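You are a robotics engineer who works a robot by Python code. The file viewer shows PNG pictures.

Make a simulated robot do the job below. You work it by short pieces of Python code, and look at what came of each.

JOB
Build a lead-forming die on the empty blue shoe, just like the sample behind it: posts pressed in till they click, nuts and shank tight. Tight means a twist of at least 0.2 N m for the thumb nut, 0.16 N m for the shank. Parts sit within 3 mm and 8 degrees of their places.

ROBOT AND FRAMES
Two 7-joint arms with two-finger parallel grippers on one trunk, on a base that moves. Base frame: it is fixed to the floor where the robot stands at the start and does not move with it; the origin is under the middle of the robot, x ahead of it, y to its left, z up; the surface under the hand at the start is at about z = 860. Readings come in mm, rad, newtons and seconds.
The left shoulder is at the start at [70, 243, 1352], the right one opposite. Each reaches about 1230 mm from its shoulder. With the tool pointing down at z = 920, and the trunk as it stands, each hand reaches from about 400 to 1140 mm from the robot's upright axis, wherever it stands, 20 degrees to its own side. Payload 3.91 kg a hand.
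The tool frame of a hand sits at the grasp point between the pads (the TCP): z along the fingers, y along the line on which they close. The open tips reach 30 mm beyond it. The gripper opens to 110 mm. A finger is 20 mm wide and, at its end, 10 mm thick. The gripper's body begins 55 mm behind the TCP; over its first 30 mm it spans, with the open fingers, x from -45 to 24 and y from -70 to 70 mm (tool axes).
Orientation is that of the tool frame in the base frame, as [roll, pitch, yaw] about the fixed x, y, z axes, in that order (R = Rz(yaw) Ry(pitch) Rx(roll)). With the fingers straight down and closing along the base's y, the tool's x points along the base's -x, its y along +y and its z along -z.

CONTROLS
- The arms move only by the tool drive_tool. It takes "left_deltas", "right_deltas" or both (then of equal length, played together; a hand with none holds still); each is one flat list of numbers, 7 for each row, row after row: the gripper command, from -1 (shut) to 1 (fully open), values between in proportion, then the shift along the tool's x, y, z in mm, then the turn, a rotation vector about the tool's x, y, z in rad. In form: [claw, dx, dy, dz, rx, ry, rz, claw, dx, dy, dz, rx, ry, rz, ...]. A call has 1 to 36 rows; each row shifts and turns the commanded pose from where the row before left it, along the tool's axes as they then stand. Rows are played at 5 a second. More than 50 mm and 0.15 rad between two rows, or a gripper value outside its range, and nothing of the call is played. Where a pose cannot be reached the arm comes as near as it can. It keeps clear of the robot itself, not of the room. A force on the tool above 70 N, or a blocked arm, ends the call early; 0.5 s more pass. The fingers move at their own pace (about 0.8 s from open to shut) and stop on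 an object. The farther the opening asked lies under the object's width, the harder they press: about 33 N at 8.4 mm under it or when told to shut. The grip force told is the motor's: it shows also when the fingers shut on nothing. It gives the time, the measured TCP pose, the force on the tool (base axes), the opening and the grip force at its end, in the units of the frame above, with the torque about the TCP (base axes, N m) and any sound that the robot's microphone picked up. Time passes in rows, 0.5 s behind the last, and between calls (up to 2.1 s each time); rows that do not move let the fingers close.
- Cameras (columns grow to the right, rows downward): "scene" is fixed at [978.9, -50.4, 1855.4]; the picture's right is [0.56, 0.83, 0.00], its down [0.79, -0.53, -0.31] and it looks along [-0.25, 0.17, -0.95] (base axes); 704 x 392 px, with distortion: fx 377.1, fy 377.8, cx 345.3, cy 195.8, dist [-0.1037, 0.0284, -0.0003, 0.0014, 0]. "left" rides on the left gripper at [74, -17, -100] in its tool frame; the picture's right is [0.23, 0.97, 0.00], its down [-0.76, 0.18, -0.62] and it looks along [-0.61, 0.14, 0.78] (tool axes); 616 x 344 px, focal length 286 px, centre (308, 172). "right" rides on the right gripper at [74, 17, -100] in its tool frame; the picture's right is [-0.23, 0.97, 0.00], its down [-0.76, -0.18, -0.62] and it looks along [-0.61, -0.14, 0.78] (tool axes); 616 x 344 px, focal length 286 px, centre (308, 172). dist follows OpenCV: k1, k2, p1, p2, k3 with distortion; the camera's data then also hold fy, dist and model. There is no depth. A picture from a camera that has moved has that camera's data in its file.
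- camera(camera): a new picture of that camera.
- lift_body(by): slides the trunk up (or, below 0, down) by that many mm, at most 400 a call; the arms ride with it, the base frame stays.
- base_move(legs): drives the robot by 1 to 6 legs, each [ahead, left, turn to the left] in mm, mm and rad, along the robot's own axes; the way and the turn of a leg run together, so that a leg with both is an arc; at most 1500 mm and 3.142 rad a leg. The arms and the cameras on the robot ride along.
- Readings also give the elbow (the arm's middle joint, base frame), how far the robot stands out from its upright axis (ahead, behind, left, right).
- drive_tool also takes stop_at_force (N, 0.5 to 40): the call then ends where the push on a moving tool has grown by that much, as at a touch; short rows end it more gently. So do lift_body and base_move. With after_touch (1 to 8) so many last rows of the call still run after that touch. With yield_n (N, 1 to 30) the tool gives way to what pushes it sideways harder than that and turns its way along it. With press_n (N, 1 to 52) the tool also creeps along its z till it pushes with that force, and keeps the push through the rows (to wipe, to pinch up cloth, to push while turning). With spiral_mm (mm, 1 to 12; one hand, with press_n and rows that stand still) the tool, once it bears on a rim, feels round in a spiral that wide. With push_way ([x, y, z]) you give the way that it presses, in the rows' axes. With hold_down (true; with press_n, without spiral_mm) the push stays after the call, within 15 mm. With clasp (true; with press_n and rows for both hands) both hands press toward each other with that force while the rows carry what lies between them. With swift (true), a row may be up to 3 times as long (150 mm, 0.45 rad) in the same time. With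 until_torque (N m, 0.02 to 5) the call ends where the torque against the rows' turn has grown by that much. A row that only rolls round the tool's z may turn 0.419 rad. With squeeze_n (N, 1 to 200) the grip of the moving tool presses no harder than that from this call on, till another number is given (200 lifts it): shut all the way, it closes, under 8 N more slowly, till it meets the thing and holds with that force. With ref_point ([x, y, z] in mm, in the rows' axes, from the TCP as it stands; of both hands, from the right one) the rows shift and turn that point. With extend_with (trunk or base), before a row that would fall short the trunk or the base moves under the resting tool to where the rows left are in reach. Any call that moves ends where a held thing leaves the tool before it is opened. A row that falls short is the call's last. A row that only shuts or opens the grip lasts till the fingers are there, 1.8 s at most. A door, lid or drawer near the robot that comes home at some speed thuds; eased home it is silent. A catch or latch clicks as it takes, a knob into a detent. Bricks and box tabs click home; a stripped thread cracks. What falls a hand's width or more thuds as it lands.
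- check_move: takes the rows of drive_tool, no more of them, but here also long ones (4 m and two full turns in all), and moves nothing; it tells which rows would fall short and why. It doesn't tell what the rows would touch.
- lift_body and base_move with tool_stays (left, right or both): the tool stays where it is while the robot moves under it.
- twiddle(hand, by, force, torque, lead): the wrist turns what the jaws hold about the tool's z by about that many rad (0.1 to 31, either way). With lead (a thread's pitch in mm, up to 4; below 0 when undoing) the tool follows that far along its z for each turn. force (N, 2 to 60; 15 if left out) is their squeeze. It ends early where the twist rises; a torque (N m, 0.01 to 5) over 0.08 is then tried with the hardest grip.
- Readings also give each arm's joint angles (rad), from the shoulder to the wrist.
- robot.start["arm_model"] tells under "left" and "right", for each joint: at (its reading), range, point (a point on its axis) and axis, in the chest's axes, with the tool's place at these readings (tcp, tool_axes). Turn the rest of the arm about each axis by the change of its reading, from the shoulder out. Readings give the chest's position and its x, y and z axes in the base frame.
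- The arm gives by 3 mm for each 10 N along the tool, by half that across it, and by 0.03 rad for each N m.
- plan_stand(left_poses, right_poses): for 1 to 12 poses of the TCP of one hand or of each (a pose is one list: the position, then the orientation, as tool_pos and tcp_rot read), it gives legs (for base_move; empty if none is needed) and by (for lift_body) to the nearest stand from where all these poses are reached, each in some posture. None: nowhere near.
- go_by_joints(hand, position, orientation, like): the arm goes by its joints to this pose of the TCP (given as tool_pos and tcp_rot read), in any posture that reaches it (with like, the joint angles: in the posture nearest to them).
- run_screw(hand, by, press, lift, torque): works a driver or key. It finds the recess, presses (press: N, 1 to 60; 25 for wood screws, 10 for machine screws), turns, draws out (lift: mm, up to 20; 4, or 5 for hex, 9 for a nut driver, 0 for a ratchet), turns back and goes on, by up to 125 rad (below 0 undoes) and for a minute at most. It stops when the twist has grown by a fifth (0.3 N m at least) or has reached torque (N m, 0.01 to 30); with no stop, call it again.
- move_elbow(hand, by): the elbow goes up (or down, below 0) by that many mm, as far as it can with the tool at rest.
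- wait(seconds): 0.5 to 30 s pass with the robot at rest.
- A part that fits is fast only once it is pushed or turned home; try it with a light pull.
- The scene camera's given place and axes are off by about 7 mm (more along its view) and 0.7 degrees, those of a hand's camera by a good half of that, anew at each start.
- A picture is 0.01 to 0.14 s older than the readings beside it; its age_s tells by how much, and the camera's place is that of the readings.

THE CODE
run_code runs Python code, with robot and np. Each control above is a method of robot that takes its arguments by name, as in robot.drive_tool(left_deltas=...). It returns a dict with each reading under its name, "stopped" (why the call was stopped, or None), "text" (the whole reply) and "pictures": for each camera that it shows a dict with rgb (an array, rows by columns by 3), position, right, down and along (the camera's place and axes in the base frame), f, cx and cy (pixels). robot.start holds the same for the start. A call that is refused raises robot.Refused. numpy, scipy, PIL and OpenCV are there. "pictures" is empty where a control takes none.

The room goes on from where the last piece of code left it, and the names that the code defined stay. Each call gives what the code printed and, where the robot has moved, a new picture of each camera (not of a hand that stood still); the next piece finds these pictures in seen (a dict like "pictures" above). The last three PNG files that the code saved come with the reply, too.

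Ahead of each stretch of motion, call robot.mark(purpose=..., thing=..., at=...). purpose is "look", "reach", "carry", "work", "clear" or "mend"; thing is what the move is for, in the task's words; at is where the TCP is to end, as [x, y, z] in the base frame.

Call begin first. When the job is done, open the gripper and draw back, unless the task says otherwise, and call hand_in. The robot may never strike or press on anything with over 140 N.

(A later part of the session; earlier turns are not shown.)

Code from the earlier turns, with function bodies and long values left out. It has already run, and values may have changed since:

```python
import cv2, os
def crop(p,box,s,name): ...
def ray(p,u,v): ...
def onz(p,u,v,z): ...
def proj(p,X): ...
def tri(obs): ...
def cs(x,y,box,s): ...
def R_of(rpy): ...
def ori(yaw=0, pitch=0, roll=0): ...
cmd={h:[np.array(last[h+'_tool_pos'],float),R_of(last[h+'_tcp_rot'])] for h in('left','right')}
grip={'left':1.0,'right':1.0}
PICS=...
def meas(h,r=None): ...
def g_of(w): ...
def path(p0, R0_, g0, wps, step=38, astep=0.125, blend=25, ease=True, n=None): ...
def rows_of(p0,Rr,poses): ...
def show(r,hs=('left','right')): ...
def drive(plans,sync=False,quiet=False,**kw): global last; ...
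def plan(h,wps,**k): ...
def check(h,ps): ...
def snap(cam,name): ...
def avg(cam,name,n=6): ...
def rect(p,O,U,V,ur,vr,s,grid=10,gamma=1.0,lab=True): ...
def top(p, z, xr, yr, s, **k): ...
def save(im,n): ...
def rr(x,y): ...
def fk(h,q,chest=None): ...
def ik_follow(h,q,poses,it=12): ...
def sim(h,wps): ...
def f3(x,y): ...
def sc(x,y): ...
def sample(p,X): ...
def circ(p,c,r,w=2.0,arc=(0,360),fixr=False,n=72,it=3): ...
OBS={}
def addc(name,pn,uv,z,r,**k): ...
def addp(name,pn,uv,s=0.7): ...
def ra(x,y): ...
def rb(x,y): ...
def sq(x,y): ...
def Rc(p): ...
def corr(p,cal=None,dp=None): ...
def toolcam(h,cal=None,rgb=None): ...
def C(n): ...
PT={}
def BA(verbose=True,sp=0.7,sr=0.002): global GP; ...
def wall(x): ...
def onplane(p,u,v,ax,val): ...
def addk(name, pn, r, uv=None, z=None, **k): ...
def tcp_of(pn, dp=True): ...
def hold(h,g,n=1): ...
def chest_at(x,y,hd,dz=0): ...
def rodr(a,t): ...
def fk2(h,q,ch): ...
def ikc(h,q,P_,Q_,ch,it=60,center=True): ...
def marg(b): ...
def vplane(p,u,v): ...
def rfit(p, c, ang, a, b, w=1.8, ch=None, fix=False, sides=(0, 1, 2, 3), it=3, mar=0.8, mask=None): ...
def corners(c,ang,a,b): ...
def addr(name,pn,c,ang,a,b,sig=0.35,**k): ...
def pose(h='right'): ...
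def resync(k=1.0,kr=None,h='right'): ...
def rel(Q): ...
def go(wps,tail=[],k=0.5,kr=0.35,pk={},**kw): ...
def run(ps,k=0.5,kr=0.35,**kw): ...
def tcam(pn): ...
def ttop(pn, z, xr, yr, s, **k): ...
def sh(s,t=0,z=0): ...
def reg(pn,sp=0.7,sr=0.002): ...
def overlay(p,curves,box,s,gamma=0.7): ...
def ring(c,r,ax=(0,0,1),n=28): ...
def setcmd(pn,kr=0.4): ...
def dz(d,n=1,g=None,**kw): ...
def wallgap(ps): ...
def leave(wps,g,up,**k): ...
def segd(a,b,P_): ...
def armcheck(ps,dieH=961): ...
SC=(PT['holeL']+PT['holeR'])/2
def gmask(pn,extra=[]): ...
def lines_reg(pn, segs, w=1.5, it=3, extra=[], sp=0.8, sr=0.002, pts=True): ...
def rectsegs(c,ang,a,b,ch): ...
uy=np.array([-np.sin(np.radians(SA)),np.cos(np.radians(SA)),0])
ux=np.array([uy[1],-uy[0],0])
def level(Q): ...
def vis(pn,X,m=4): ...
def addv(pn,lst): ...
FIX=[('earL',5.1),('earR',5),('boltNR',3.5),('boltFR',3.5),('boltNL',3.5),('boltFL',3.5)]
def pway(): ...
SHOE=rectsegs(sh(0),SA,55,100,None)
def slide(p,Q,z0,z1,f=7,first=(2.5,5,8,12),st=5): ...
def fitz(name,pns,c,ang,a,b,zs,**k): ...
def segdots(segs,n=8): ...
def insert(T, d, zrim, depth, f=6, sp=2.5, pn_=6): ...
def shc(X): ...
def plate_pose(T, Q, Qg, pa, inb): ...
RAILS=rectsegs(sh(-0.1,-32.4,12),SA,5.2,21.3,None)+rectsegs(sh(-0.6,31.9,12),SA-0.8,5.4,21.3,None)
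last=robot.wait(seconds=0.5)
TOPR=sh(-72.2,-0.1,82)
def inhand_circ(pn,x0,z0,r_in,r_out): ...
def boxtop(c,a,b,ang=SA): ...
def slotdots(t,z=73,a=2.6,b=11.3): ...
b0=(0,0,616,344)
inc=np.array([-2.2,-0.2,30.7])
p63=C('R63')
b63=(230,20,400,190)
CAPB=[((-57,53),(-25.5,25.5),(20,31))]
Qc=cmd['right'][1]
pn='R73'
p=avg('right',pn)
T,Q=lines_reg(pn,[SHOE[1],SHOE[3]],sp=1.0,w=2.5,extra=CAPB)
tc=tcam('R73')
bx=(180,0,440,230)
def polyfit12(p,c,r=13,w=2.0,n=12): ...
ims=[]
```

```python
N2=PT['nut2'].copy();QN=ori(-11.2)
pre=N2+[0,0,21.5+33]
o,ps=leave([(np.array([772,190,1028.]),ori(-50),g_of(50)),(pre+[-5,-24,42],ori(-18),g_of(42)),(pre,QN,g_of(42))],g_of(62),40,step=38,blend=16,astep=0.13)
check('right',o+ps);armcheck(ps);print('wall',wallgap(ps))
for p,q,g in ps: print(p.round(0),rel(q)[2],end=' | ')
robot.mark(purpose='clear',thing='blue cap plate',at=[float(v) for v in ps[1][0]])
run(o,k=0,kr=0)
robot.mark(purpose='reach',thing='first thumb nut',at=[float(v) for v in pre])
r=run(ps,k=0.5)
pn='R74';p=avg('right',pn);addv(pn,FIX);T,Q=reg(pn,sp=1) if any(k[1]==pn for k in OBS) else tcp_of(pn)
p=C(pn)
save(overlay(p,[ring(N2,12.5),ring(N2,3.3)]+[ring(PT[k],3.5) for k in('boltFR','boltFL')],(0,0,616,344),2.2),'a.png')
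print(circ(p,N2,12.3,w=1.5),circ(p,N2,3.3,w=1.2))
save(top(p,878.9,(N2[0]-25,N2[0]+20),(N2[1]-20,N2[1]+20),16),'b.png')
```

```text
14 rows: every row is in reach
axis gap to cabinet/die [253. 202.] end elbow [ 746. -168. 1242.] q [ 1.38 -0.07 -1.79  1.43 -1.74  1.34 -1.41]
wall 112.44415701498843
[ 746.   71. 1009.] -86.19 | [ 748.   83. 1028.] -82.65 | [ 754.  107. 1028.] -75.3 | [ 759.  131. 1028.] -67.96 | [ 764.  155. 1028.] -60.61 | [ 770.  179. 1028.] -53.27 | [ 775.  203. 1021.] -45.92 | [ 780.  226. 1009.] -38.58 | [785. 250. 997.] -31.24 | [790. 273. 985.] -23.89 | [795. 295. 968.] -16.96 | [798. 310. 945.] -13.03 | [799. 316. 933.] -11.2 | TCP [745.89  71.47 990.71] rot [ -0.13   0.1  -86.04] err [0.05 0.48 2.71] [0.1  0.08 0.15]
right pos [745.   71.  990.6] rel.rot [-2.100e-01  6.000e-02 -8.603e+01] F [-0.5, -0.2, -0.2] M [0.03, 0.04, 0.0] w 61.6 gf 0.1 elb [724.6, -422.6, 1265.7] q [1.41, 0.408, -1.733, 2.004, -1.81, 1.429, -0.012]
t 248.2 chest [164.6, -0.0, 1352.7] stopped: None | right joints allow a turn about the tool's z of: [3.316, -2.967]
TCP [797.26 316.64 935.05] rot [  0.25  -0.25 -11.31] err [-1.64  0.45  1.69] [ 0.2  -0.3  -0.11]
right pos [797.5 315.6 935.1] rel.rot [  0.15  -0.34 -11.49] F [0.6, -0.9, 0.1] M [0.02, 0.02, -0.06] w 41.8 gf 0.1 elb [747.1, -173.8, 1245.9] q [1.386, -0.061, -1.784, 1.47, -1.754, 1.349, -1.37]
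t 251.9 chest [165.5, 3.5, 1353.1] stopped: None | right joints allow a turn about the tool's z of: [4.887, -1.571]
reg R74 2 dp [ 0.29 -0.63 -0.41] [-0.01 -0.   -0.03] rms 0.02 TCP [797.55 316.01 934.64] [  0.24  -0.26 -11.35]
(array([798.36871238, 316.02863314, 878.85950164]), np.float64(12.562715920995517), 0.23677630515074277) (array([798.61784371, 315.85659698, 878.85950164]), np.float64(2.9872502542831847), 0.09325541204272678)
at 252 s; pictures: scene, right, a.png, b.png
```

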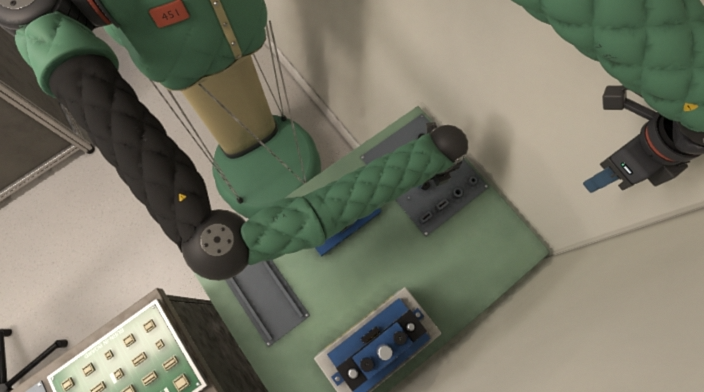

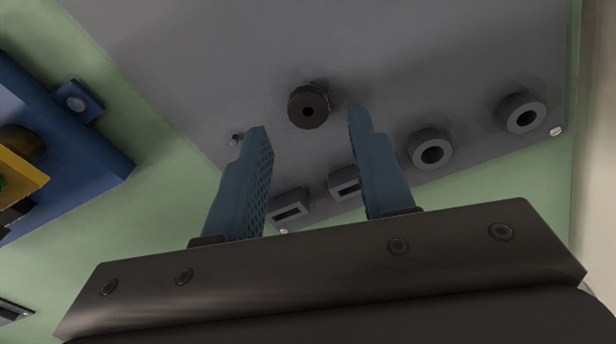

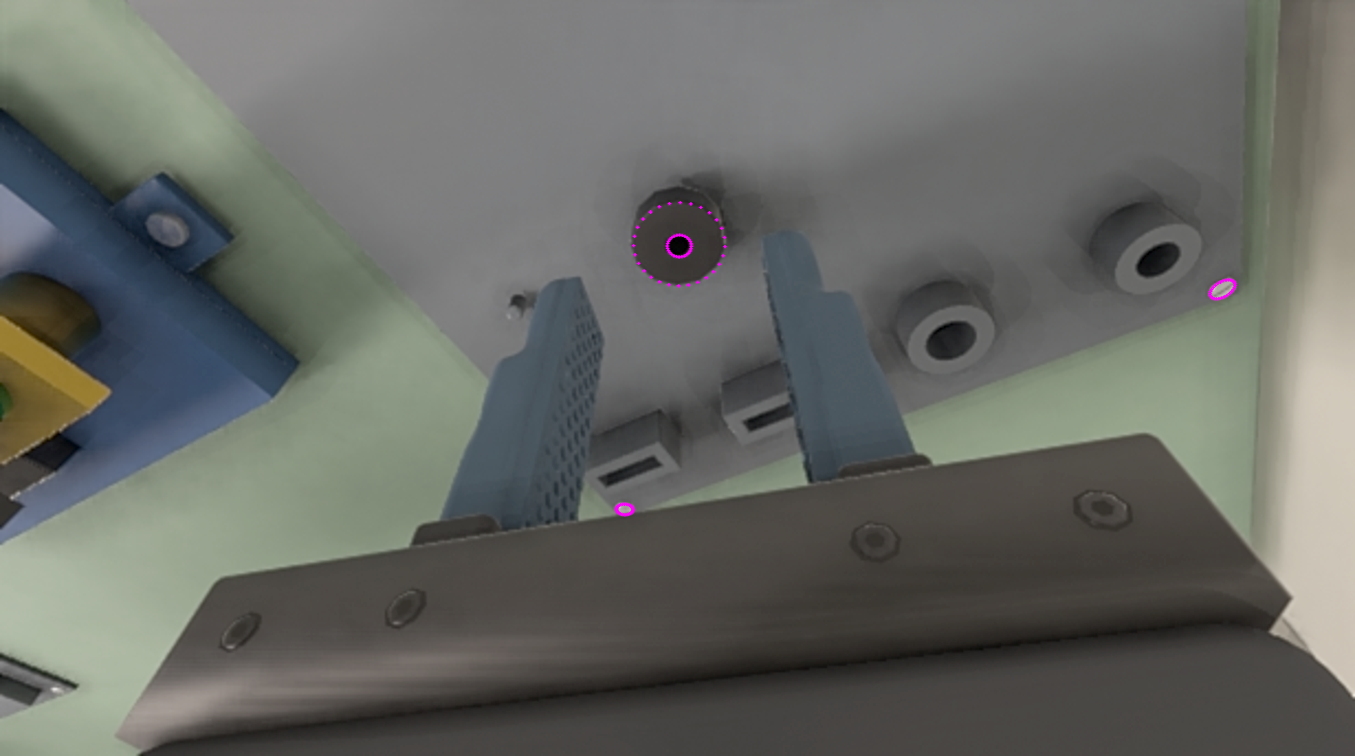

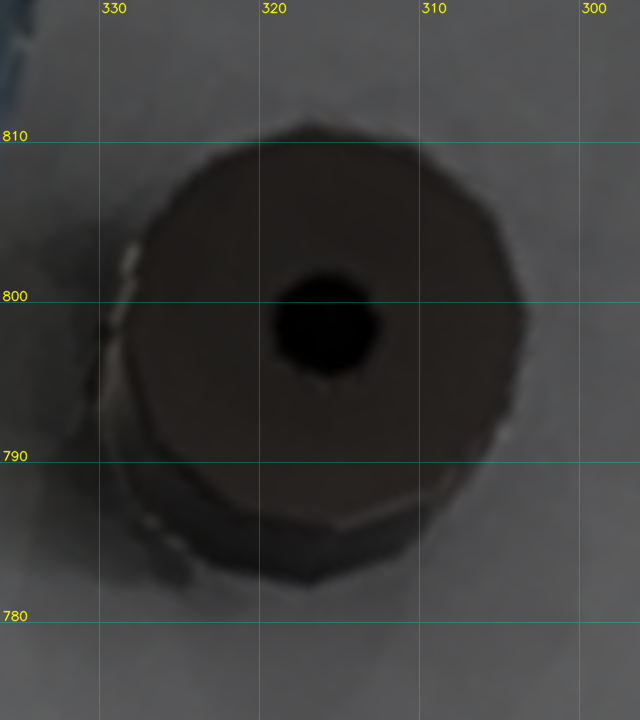

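```python
X=onz(C('R61'),213.5,101,862.3);print(X, onz(C('R74'),*cs(518,301,b0,2.2),862.3))
names=[n for n in PICS if vis(n,X,12)];print(names)
ims=[]
for n in names[:24]:
    q=C(n) if PICS[n].get('hand') else PICS[n]
    uv=proj(q,X)[0];h=40 if PICS[n].get('hand') else 20
    bb=(int(uv[0])-h,int(uv[1])-h,int(uv[0])+h,int(uv[1])+h)
    im=overlay(q,[],bb,110/h,gamma=0.6).copy();cv2.putText(im,n,(4,16),0,0.55,(255,255,0),1);ims.append(im[:220,:220])
while len(ims)%6: ims.append(ims[0]*0)
save(np.vstack([np.hstack(ims[i:i+6]) for i in range(0,len(ims),6)]),'a.png')
```

```text
[803.64420821 261.88732283 862.3       ] [802.36221022 257.6893706  862.3       ]
Traceback (most recent call last):
  File "code125", line 2, in <module>
    names=[n for n in PICS if vis(n,X,12)];print(names)
                              ~~~^^^^^^^^
  File "code50", line 3, in vis
    uv=proj(C(pn),X)[0];return m<uv[0]<616-m and m<uv[1]<344-m and gmask(pn)(uv[None])[0] and (np.array(X)-C(pn)['position'])@C(pn)['along']>20
                                                                   ~~~~~^^^^
  File "code42", line 3, in gmask
    p=PICS[pn];tc=toolcam(p['hand']);m=np.zeros(p['rgb'].shape[:2],np.uint8);w=p['w']/2
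                          ~^^^^^^^^
KeyError: 'hand'
at 252 s; pictures: none, as the robot has not moved
```

```python
X=np.array([802.5,258,866.])
names=[n for n in PICS if PICS[n].get('hand') and vis(n,X,12)];sc=[n for n in PICS if not PICS[n].get('hand')];print(names,sc)
ims=[]
for n in sc[:2]+names[:16]:
    try: q=C(n)
    except Exception: q=PICS[n]
    uv=proj(q,X)[0];h=40 if PICS[n].get('hand') else 20
    bb=(int(uv[0])-h,int(uv[1])-h,int(uv[0])+h,int(uv[1])+h)
    im=overlay(q,[],bb,110/h,gamma=0.6).copy();cv2.putText(im,n,(4,16),0,0.55,(255,255,0),1);ims.append(im[:220,:220])
while len(ims)%6: ims.append(ims[0]*0)
save(np.vstack([np.hstack(ims[i:i+6]) for i in range(0,len(ims),6)]),'a.png')
crop(robot.start['pictures']['scene'],(350,95,500,245),7,'b.png')
```

```text
['R0', 'L2', 'R4', 'R5', 'R6', 'R26', 'R27', 'R32', 'R33', 'R34', 'R35', 'R38', 'R39', 'R51', 'R52', 'R54', 'R55', 'R61', 'R62', 'R67', 'R68', 'R69'] ['S0', 'S1', 'S2', 'S3', 'S4']
at 252 s; pictures: a.png, b.png
```

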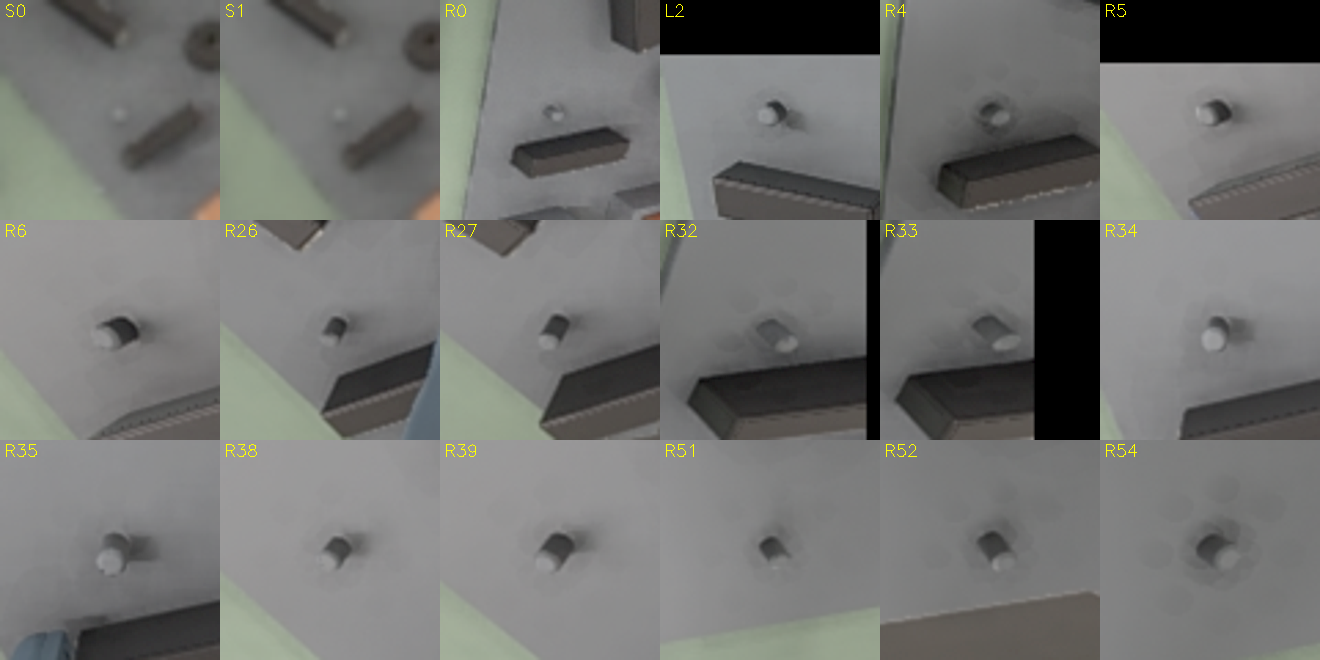

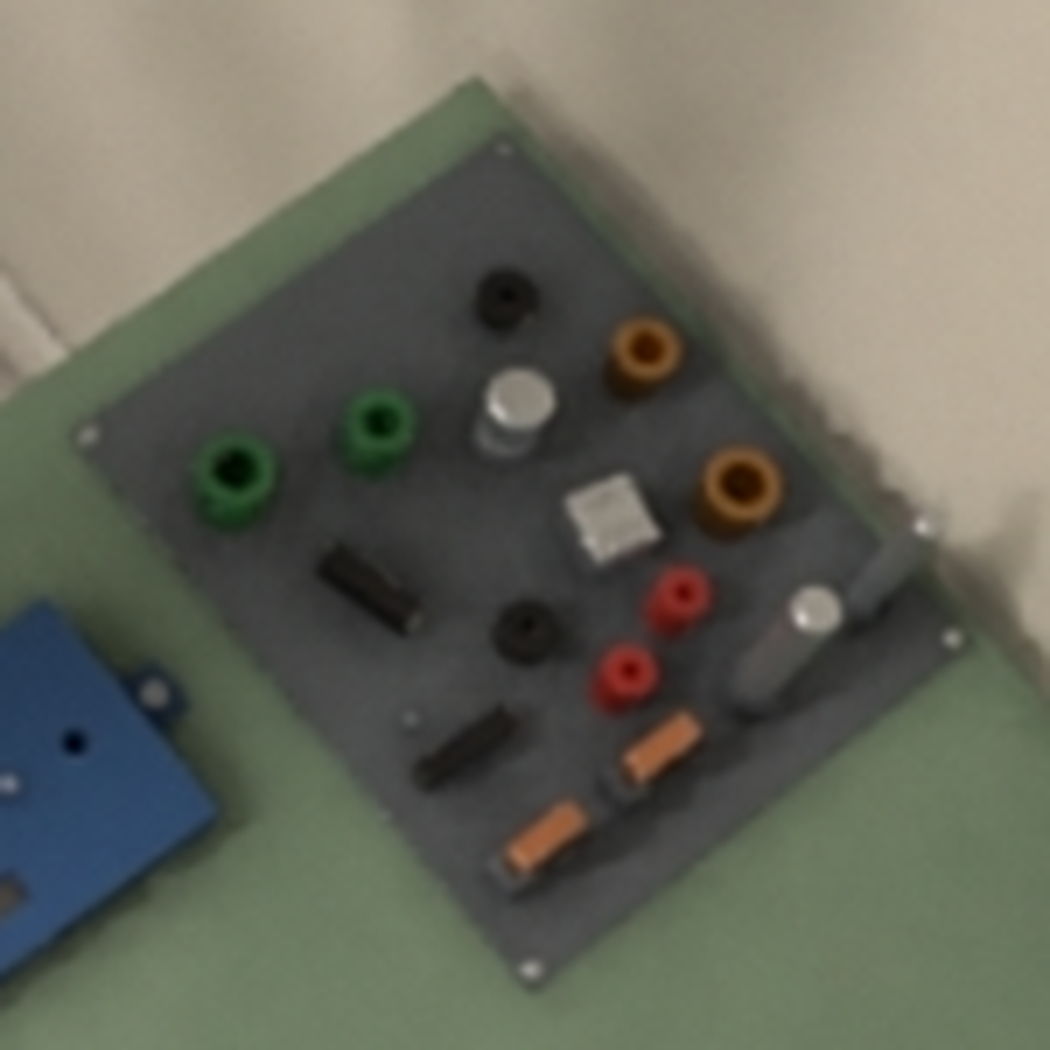

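```python
c=np.array([798.55,315.9,878.9])
cmd['right'][0]=0.3*cmd['right'][0]+0.7*T
tg=c+[0,0,21.3]
robot.mark(purpose='reach',thing='first thumb nut',at=[float(v) for v in tg])
r=go([(tg,QN,g_of(36))],tail=[-1],pk=dict(step=20),k=0.5)
pn='R75';p=avg('right',pn);addv(pn,FIX);T,Q=reg(pn,sp=1) if any(k[1]==pn for k in OBS) else tcp_of(pn)
tc=tcam(pn);zt=T[2]-878.9
print(zt,Q.inv().apply(c-T).round(2),circ(tc,[0,0,zt],3.1,w=1.6))
save((255*(ttop(pn,zt,(-20,25),(-20,20),18)/255.)**0.6).astype(np.uint8),'b.png')
```

```text
TCP [799.83 315.93 898.96] rot [  0.08  -0.06 -11.38] err [ 1.28  0.03 -1.24] [ 0.07 -0.08 -0.18]
right pos [798.9 316.6 900.6] rel.rot [  0.03   0.   -11.32] F [0.0, 0.4, 0.6] M [-0.01, -0.02, -0.01] w 23.3 gf 32.8 elb [742.3, -164.1, 1228.7] q [1.351, -0.072, -1.81, 1.429, -1.775, 1.321, -1.388]
t 253.5 chest [165.4, 3.4, 1353.1] stopped: None | right joints allow a turn about the tool's z of: [4.887, -1.571]
reg R75 2 dp [-0.75 -0.01  0.93] [-0.04  0.02  0.05] rms 0.04 TCP [799.09 315.92 899.88] [  0.04  -0.05 -11.32]
20.984040998113983 [ 0.54 -0.14 20.98] (array([ 0.53048788, -0.30332624, 20.984041  ]), np.float64(3.0497500055113598), 0.13178817939066548)
at 254 s; pictures: scene, right, b.png
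```

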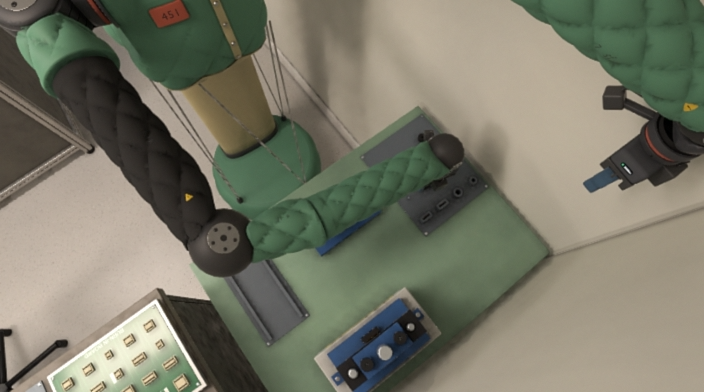

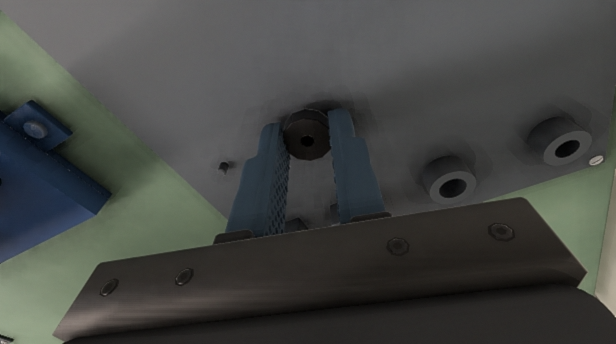

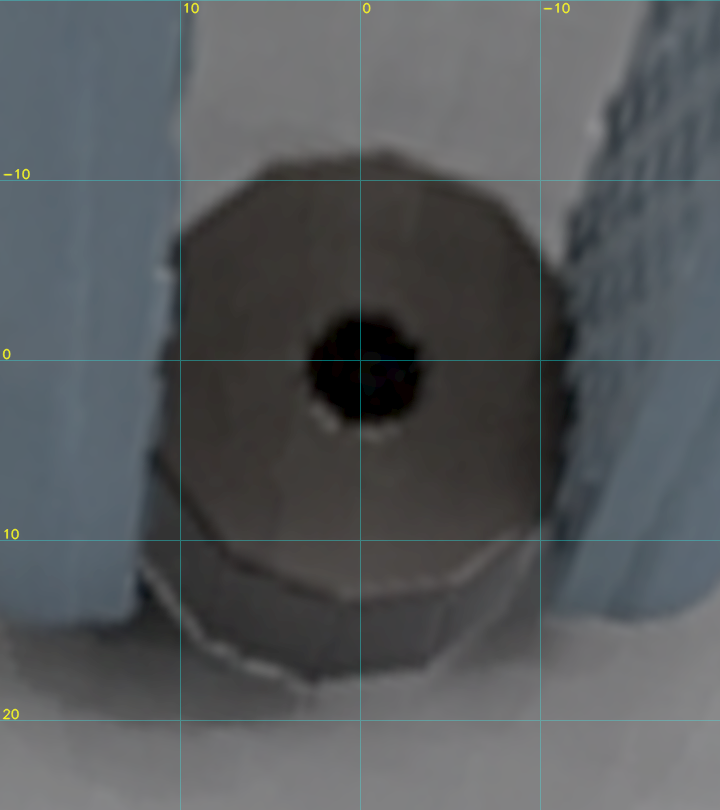

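```python
inn=np.array([0.5,-0.25,37.6]);QS=ori(75)
STR=sh(-40.3,0.2,104.5);STL=sh(39.7,0.2,104.5)
tgt=STR+[0,0,7]-QS.apply(inn);print(tgt)
p0=cmd['right'][0]
ps=plan('right',[(p0+[0,0,28],None),(p0+[-8,-70,135],ori(18)),(tgt+[4,24,11],ori(68)),(tgt,QS)],step=36,blend=24,astep=0.135)
check('right',ps);armcheck(ps)
for p,q,g in ps: print(p.round(0),rel(q)[2],end=' | ')
```

```text
[ 748.11808873   29.4606665  1027.33331937]
14 rows: every row is in reach
axis gap to cabinet/die [300. 190.] end elbow [ 716. -457. 1339.] q [ 1.56  0.48 -1.83  2.05 -1.71  1.34 -2.87]
[799. 316. 918.] -11.26 | [798. 303. 947.] -5.97 | [796. 286. 974.] 1.32 | [ 794.  268. 1000.] 8.62 | [ 791.  250. 1025.] 15.91 | [ 787.  226. 1035.] 23.21 | [ 781.  198. 1036.] 30.5 | [ 776.  170. 1036.] 37.8 | [ 770.  142. 1037.] 45.09 | [ 764.  114. 1037.] 52.39 | [ 759.   85. 1038.] 59.68 | [ 753.   58. 1038.] 66.98 | [ 750.   38. 1031.] 72.45 | [ 748.   29. 1027.] 75.0 |
at 254 s; pictures: scene
```

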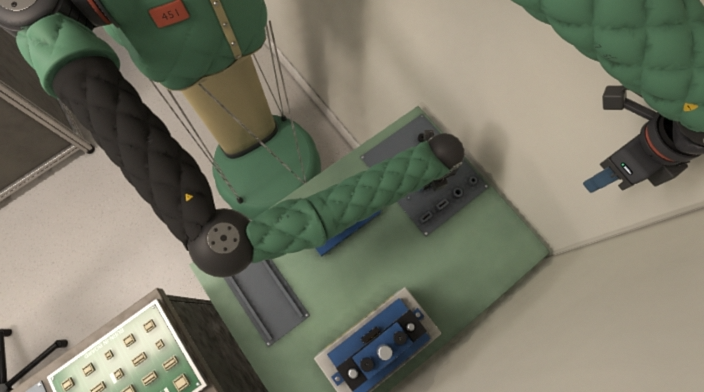

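```python
print(robot.start['arm_model']['right'].keys() if isinstance(robot.start['arm_model']['right'],dict) else '')
QS=ori(68);tgt=STR+[0,0,7]-QS.apply(inn)
ps=plan('right',[(p0+[0,0,28],None),(p0+[-8,-70,135],ori(16)),(tgt+[4,24,11],ori(62)),(tgt,QS)],step=36,blend=24,astep=0.135)
robot.mark(purpose='carry',thing='first thumb nut',at=[float(v) for v in tgt])
r=run(ps,k=0.5)
pn='R76';p=avg('right',pn);T,Q=tcp_of(pn);p=C(pn)
crop(p,(0,0,616,344),2.2,'a.png');save(overlay(p,[ring(STR,2.2),ring(STL,2.2)],(230,50,390,200),7,gamma=0.55),'b.png')
```

```text
dict_keys(['at', 'range', 'point', 'axis', 'slides', 'tcp', 'tool_axes'])
TCP [ 747.78   26.83 1025.67] rot [ 0.21 -0.1  67.79] err [-0.41 -2.64 -1.66] [ 0.18  0.16 -0.21]
right pos [ 748.1   27.7 1025.8] rel.rot [ 0.15 -0.11 67.93] F [-0.2, 0.2, 0.5] M [-0.03, -0.01, 0.01] w 23.2 gf 33.0 elb [718.2, -460.4, 1336.1] q [1.548, 0.478, -1.82, 2.066, -1.724, 1.351, -2.719]
t 257.1 chest [164.6, 0.9, 1355.0] stopped: None | right joints allow a turn about the tool's z of: [5.934, -0.175]
at 257 s; pictures: scene, right, a.png, b.png
```

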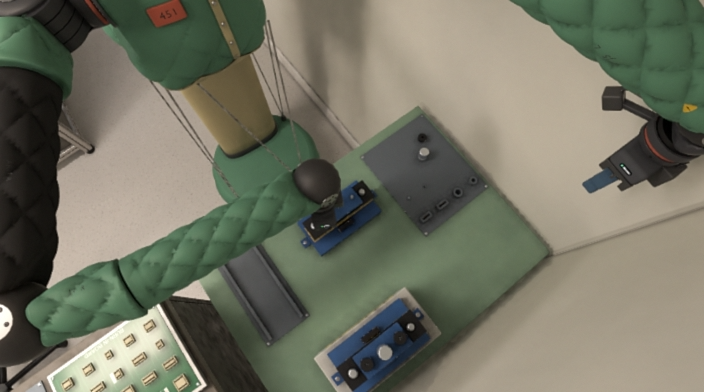

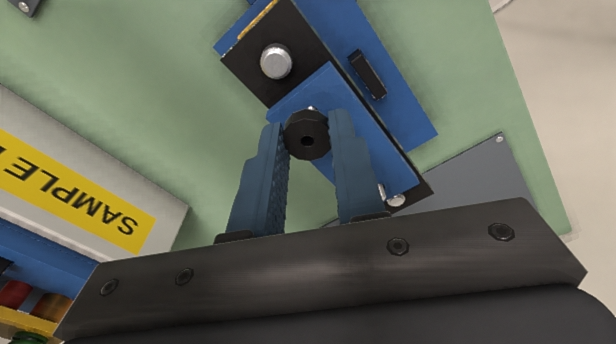

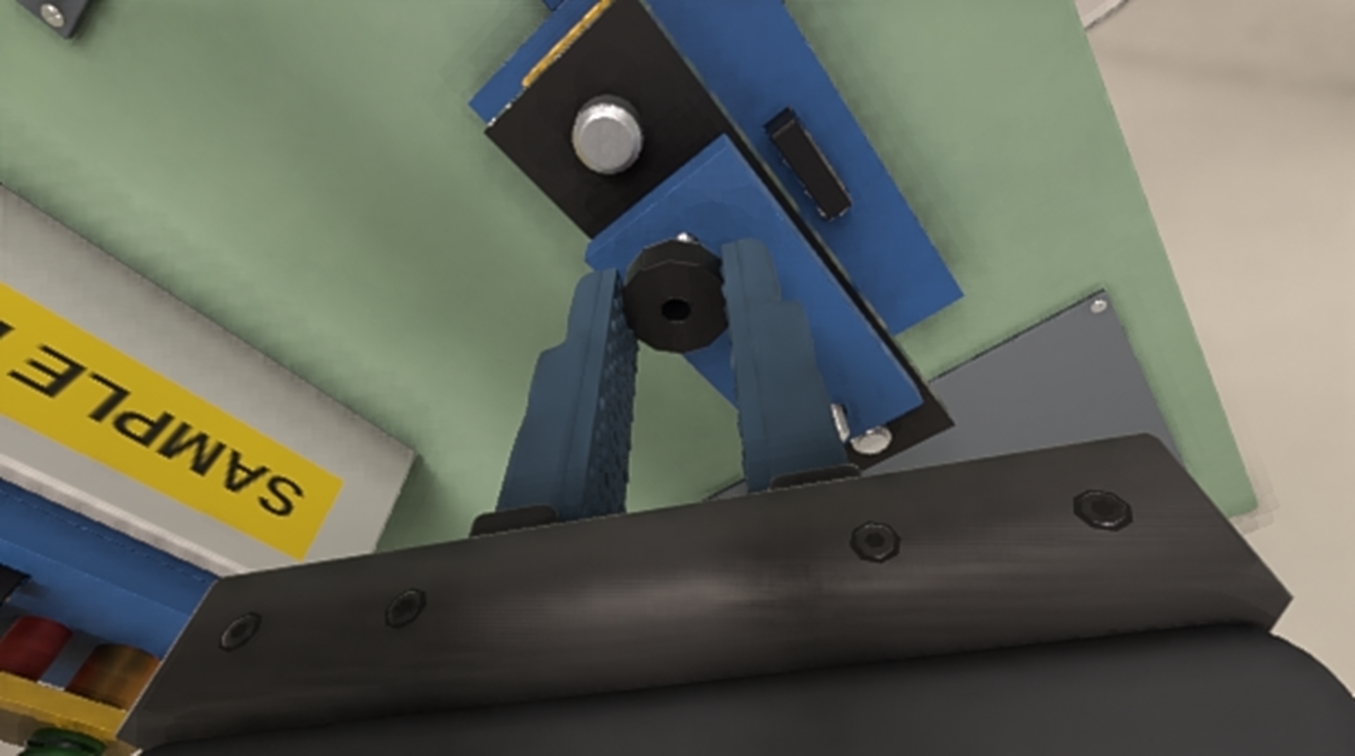

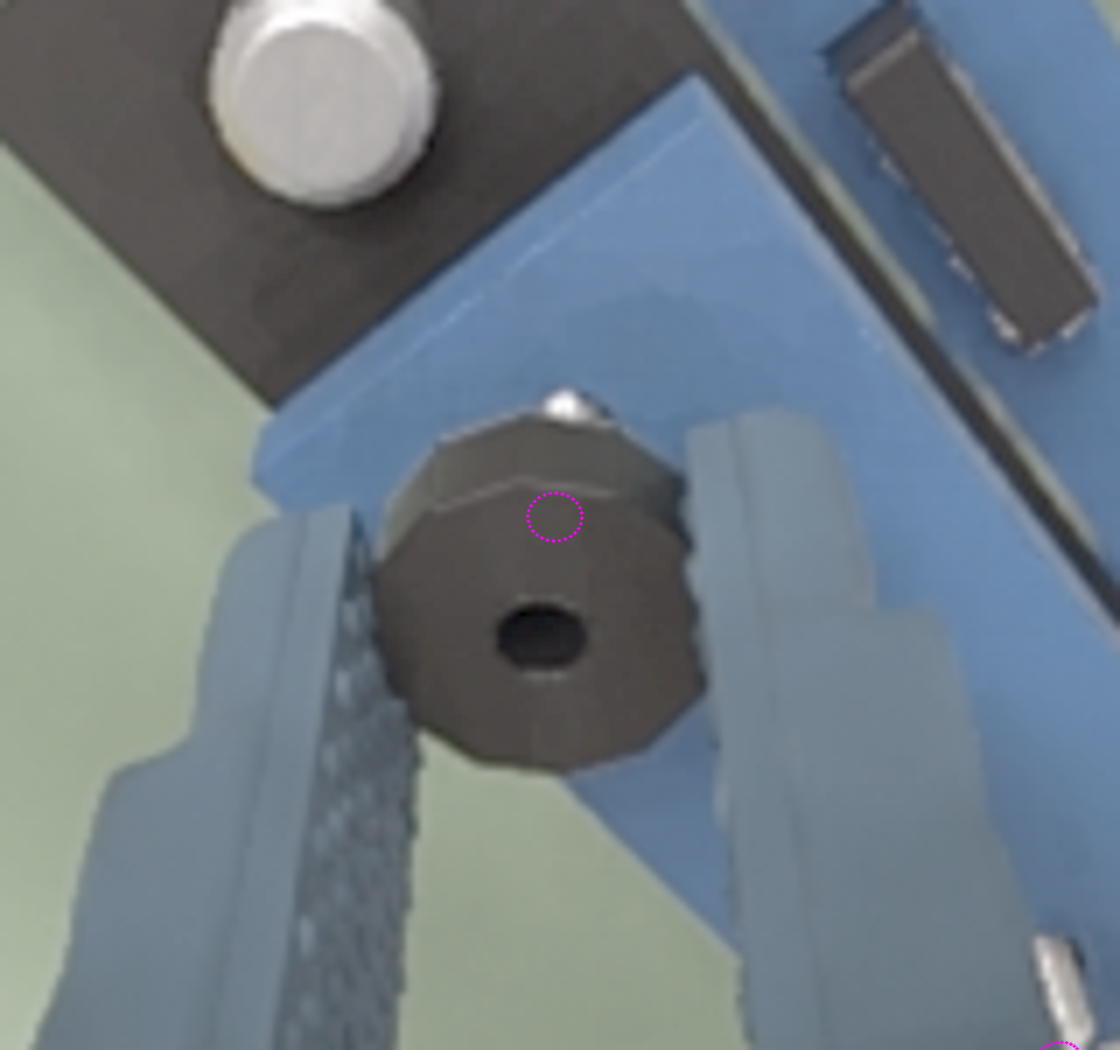

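```python
addv(pn,[('boltNR',3.5),('rkFL',3.5)]);print([k for k in OBS if k[1]==pn])
addp('shoeFR',pn,cs(468,104,b0,2.2),0.5);addp('shoeNL',pn,cs(963,295,b0,2.2),0.6)
NB=[((-13,14),(-13,13),(20,32))]
T,Q=lines_reg(pn,[SHOE[1]],sp=1.2,w=2.5,extra=NB);p=C(pn)
print('res',[(k[0],(proj(p,PT[k[0]])[0]-OBS[k][0]).round(2)) for k in OBS if k[1]==pn])
print('nut',shc(T+Q.apply(inn)),circ(tcam(pn),[0.5,-0.3,21],3.1,w=1.3))
c_,r2,e=circ(p,TOPR,6.2,w=0.9);print('post',shc(c_),r2,e)
for nm,uv,z in [('plFR',(485,131),72),('plNL',(955,425),72),('capNL',(921,403),92)]: print(nm,shc(onz(p,*cs(*uv,b0,2.2),SC[2]+z)))
bx=(230,50,390,200)
for nm,uv,z in [('capNRt',(711,112),92),('capFRt',(250,482),92),('capNRb',(694,72),82)]: print(nm,shc(onz(p,*cs(*uv,bx,7),SC[2]+z)))
save(overlay(p,[ring(sh(-40.3,0.2,92),3),ring(TOPR,6.2),ring(STL,2.2),ring(sh(39.7,0.2,92),3)]+boxtop(sh(-0.8,-0.5,92),25,54.7),(240,30,430,220),6,gamma=0.55),'b.png')
```

```text
[('boltNR', 'R76'), ('rkFL', 'R76')]
lreg R76 52 4 dp [1.38 0.49 0.64] [ 0.04  0.01 -0.03] edge rms mm 0.12 TCP [ 749.16   27.32 1026.31] [ 0.24 -0.14 67.76]
res [('boltNR', array([-0.08, -0.05])), ('rkFL', array([ 0.07, -0.33])), ('shoeFR', array([-0.81,  0.24])), ('shoeNL', array([0.92, 0.7 ]))]
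nut [-42.36   0.93 110.48] (array([ 0.58062637, -0.33861472, 21.        ]), np.float64(3.0276821339765214), 0.140199736608229)
post [-71.48   0.99  82.  ] 7.067495619572535 0.14462124666180362
plFR [-93.3   26.63  72.  ]
plNL [ 93.88 -26.28  72.  ]
capNL [ 54.87 -24.29  92.  ]
capNRt [-53.86 -25.64  92.  ]
capFRt [-53.8   24.57  92.  ]
capNRb [-54.19 -25.03  82.  ]
at 257 s; pictures: b.png
```

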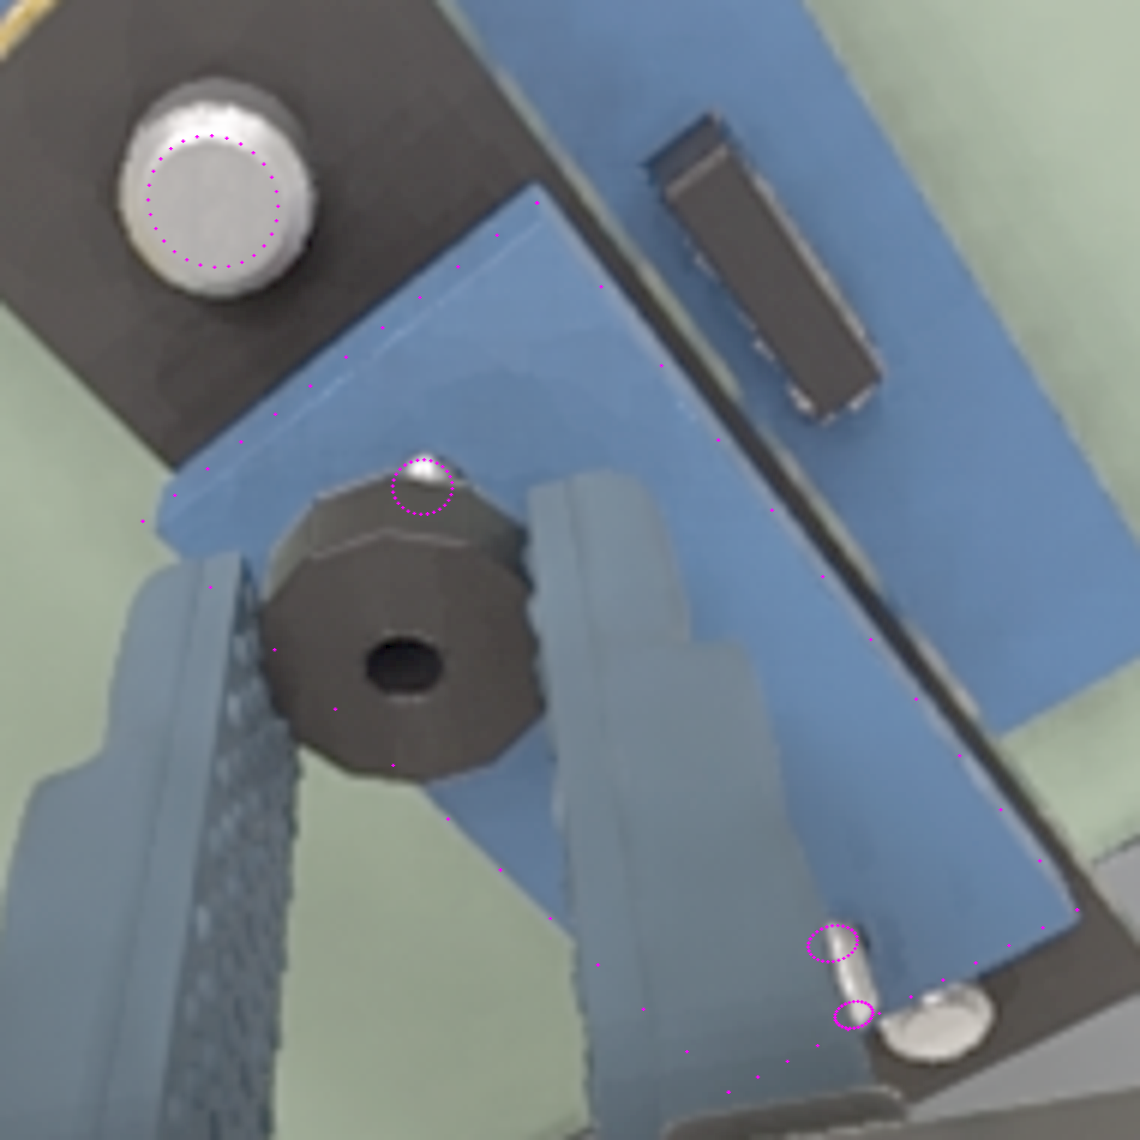

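```python
inn=np.array([0.55,-0.3,37.6]);cur=shc(T+Q.apply(inn))
d=0.88*((-40.25-cur[0])*uy+(0.15-cur[1])*ux);print(cur,d)
cmd['right'][0]=T.copy();Qc=cmd['right'][1];print(rel(Qc))
robot.mark(purpose='carry',thing='first thumb nut',at=[float(T[0]+d[0]),float(T[1]+d[1]),1015.0])
r=slide(T+d,Qc,T[2],1003,f=3,first=(1.5,3.5,5.5),st=2)
def regdie(pn,extra=NB,segs=None,sp=1.2):
    addv(pn,FIX+[('rkFL',3.5),('rkNL',3.5)])
    return lines_reg(pn,segs or [SHOE[1],SHOE[3]],sp=sp,w=2.5,extra=extra)
pn='R77';p=avg('right',pn);T,Q=regdie(pn,segs=[SHOE[1]]);p=C(pn)
print('nut',shc(T+Q.apply(inn)),circ(tcam(pn),[0.5,-0.3,21],3.1,w=1.3))
c_,r2,e=circ(p,TOPR,6.8,w=0.9);print('post',shc(c_),r2,e)
save(overlay(p,[ring(sh(-40.3,0.2,92),3),ring(TOPR,6.2),ring(STL,2.2)]+boxtop(sh(-0.3,-0.5,92),25,54.7),(240,30,430,220),6,gamma=0.55),'b.png')
```

```text
[-42.42   0.95 110.48] [-0.82836375  1.85903245  0.        ]
[ 8.000e-02 -4.000e-02  6.793e+01]
TCP [ 748.16   29.77 1017.95] rot [ 0.15 -0.15 67.93] err [-0.17  0.59 14.95] [0.14 0.03 0.  ]
right pos [ 748.    30.8 1017.5] rel.rot [ 0.15 -0.11 67.93] F [0.6, 0.4, -0.1] M [-0.03, 0.01, 0.01] w 23.2 gf 33.7 elb [717.3, -454.6, 1330.0] q [1.538, 0.471, -1.826, 2.059, -1.735, 1.346, -2.714]
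t 258.9 chest [164.8, 1.1, 1355.0] stopped: stopped in row 6 (right hand): the force on the tool changed by as much as was asked; the commanded pose now lies on the row's line, as far along as the tool got | right joints allow a turn about the tool's z of: [5.934, -0.175] / stopped in row 6 (right hand): the force on the tool changed by as much as was asked; the commanded pose now lies on the row's line, as far along as the tool got
skip earL [737.7 179.7 865.9] 5.41 0.52
lreg R77 51 1 dp [0.07 0.96 0.06] [ 0.02 -0.01 -0.16] edge rms mm 0.14 TCP [ 748.23   30.73 1018.01] [ 0.15 -0.17 67.77]
nut [-38.97   0.31 102.18] (array([ 0.56799983, -0.34864409, 21.        ]), np.float64(3.0352410702074963), 0.13027449066318691)
post [-71.61   0.93  82.  ] 7.1420772337271305 0.1562350098235381
at 259 s; pictures: scene, right, b.png
```

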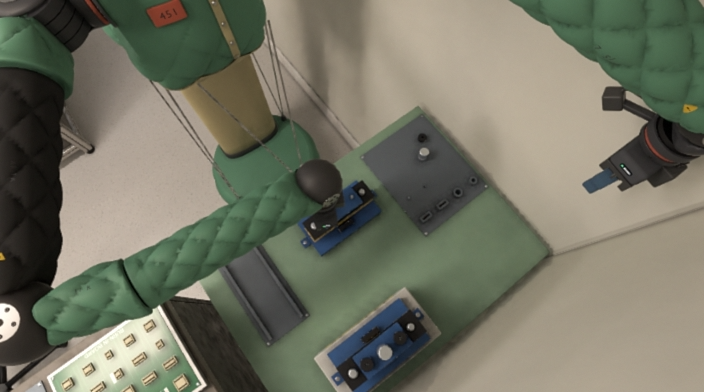

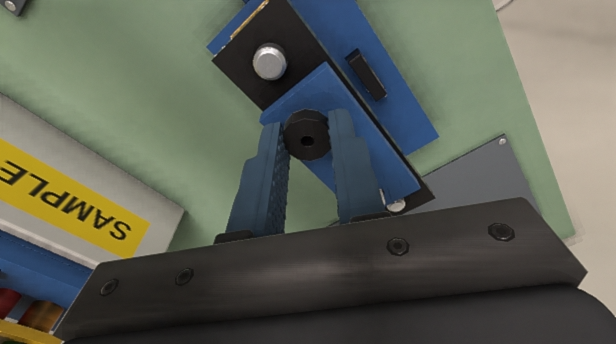

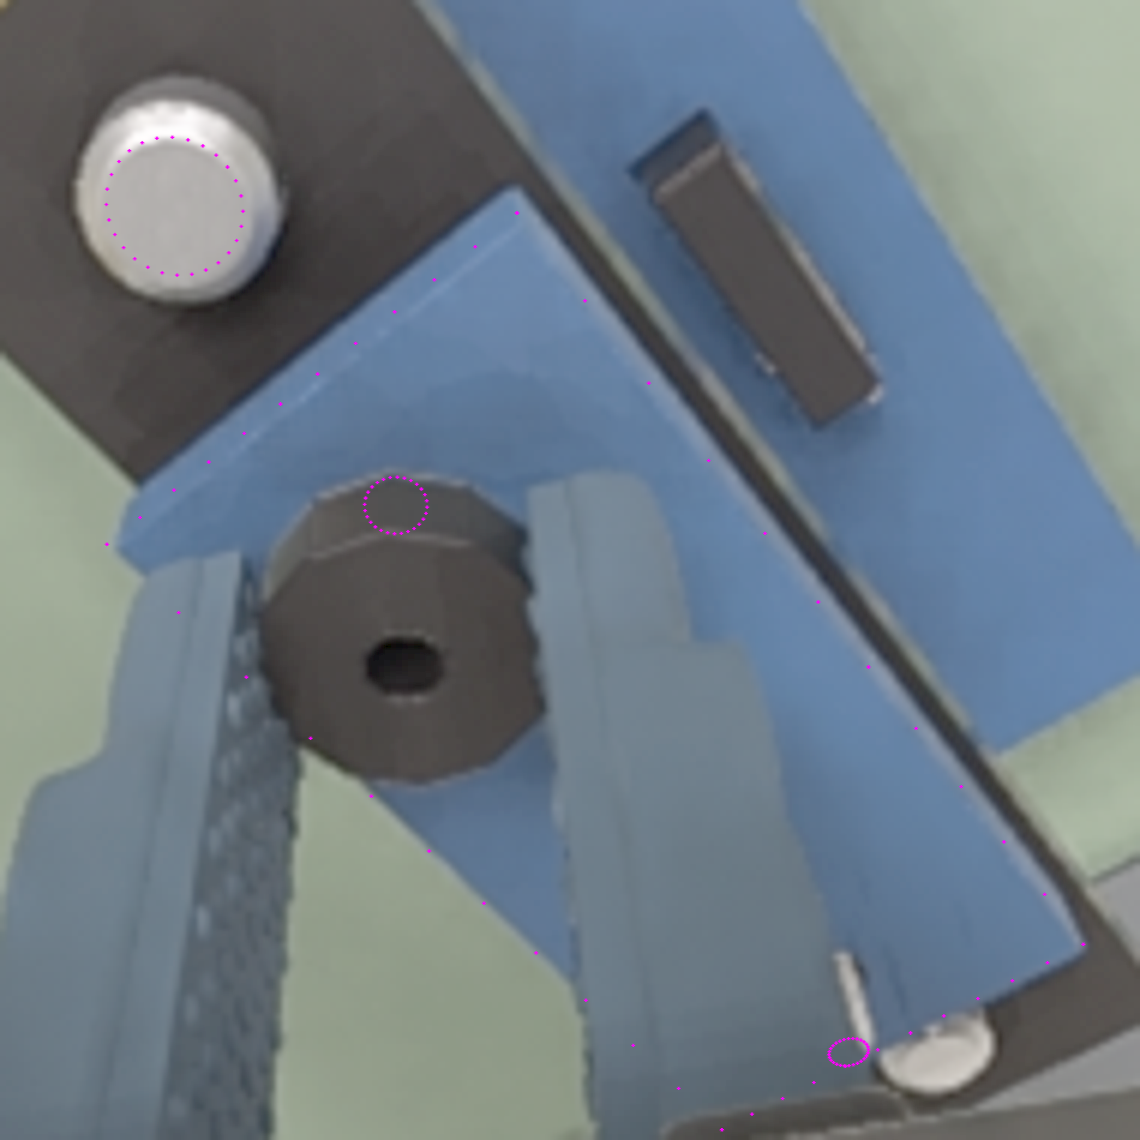

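```python
def roll(tot,g=-1,st=0.41,pre=[],**kw):
    global last
    n=int(np.ceil(abs(tot)/st));rows=list(pre)+[g,0,0,0,0,0,tot/n]*n
    r=robot.drive_tool(right_deltas=[float(v) for v in rows],**kw);last=r;grip['right']=g;resync();T,Q=pose()
    print('TCP',T.round(2),rel(Q));show(r,('right',));return r
dl=Q.inv().apply(-0.7*uy-0.1*ux)
robot.mark(purpose='work',thing='first thumb nut',at=[float(T[0]),float(T[1]),1015.0])
r=roll(5.6,pre=[-1,dl[0],dl[1],0,0,0,0],press_n=5,until_torque=0.15,ref_point=[0.55,-0.3,0])
pn='R78';p=avg('right',pn);T,Q=regdie(pn);p=C(pn)
print('nut',shc(T+Q.apply(inn)),circ(tcam(pn),[0.5,-0.3,21],3.1,w=1.3))
save(overlay(p,[ring(sh(-40.3,0.2,92),3),ring(TOPR,6.2),ring(STL,2.2)]+boxtop(sh(-0.3,-0.5,92),25,54.7),(180,0,460,220),4.5,gamma=0.55),'b.png')
```

```text
TCP [ 746.86   29.48 1010.52] [ 1.9000e-01 -6.0000e-02  1.0671e+02]
right pos [ 748.3   29.4 1012. ] rel.rot [  0.21   0.   106.78] F [-0.2, 0.1, 3.1] M [0.05, 0.02, 0.05] w 23.0 gf 33.2 elb [655.0, -455.1, 1120.4] q [1.058, 0.471, -1.319, 2.054, -1.986, 1.775, 2.759]
t 263.5 chest [163.9, -0.7, 1356.4] stopped: None | right joints allow a turn about the tool's z of: [0.349, -5.76]
skip earL [738.5 180.8 865.9] 4.38 0.32
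skip boltFR [906.  238.3 863.2] 3.69 0.31
lreg R78 76 0 dp [1.25 0.04 1.35] [ 0.01 -0.01 -0.02] edge rms mm 0.17 TCP [ 748.11   29.52 1011.87] [ 1.800e-01 -7.000e-02  1.067e+02]
nut [-40.14   0.42  96.03] (array([ 0.48315777, -0.16285408, 21.        ]), np.float64(2.9906700417207155), 0.17624172802427115)
at 263 s; pictures: scene, right, b.png
```

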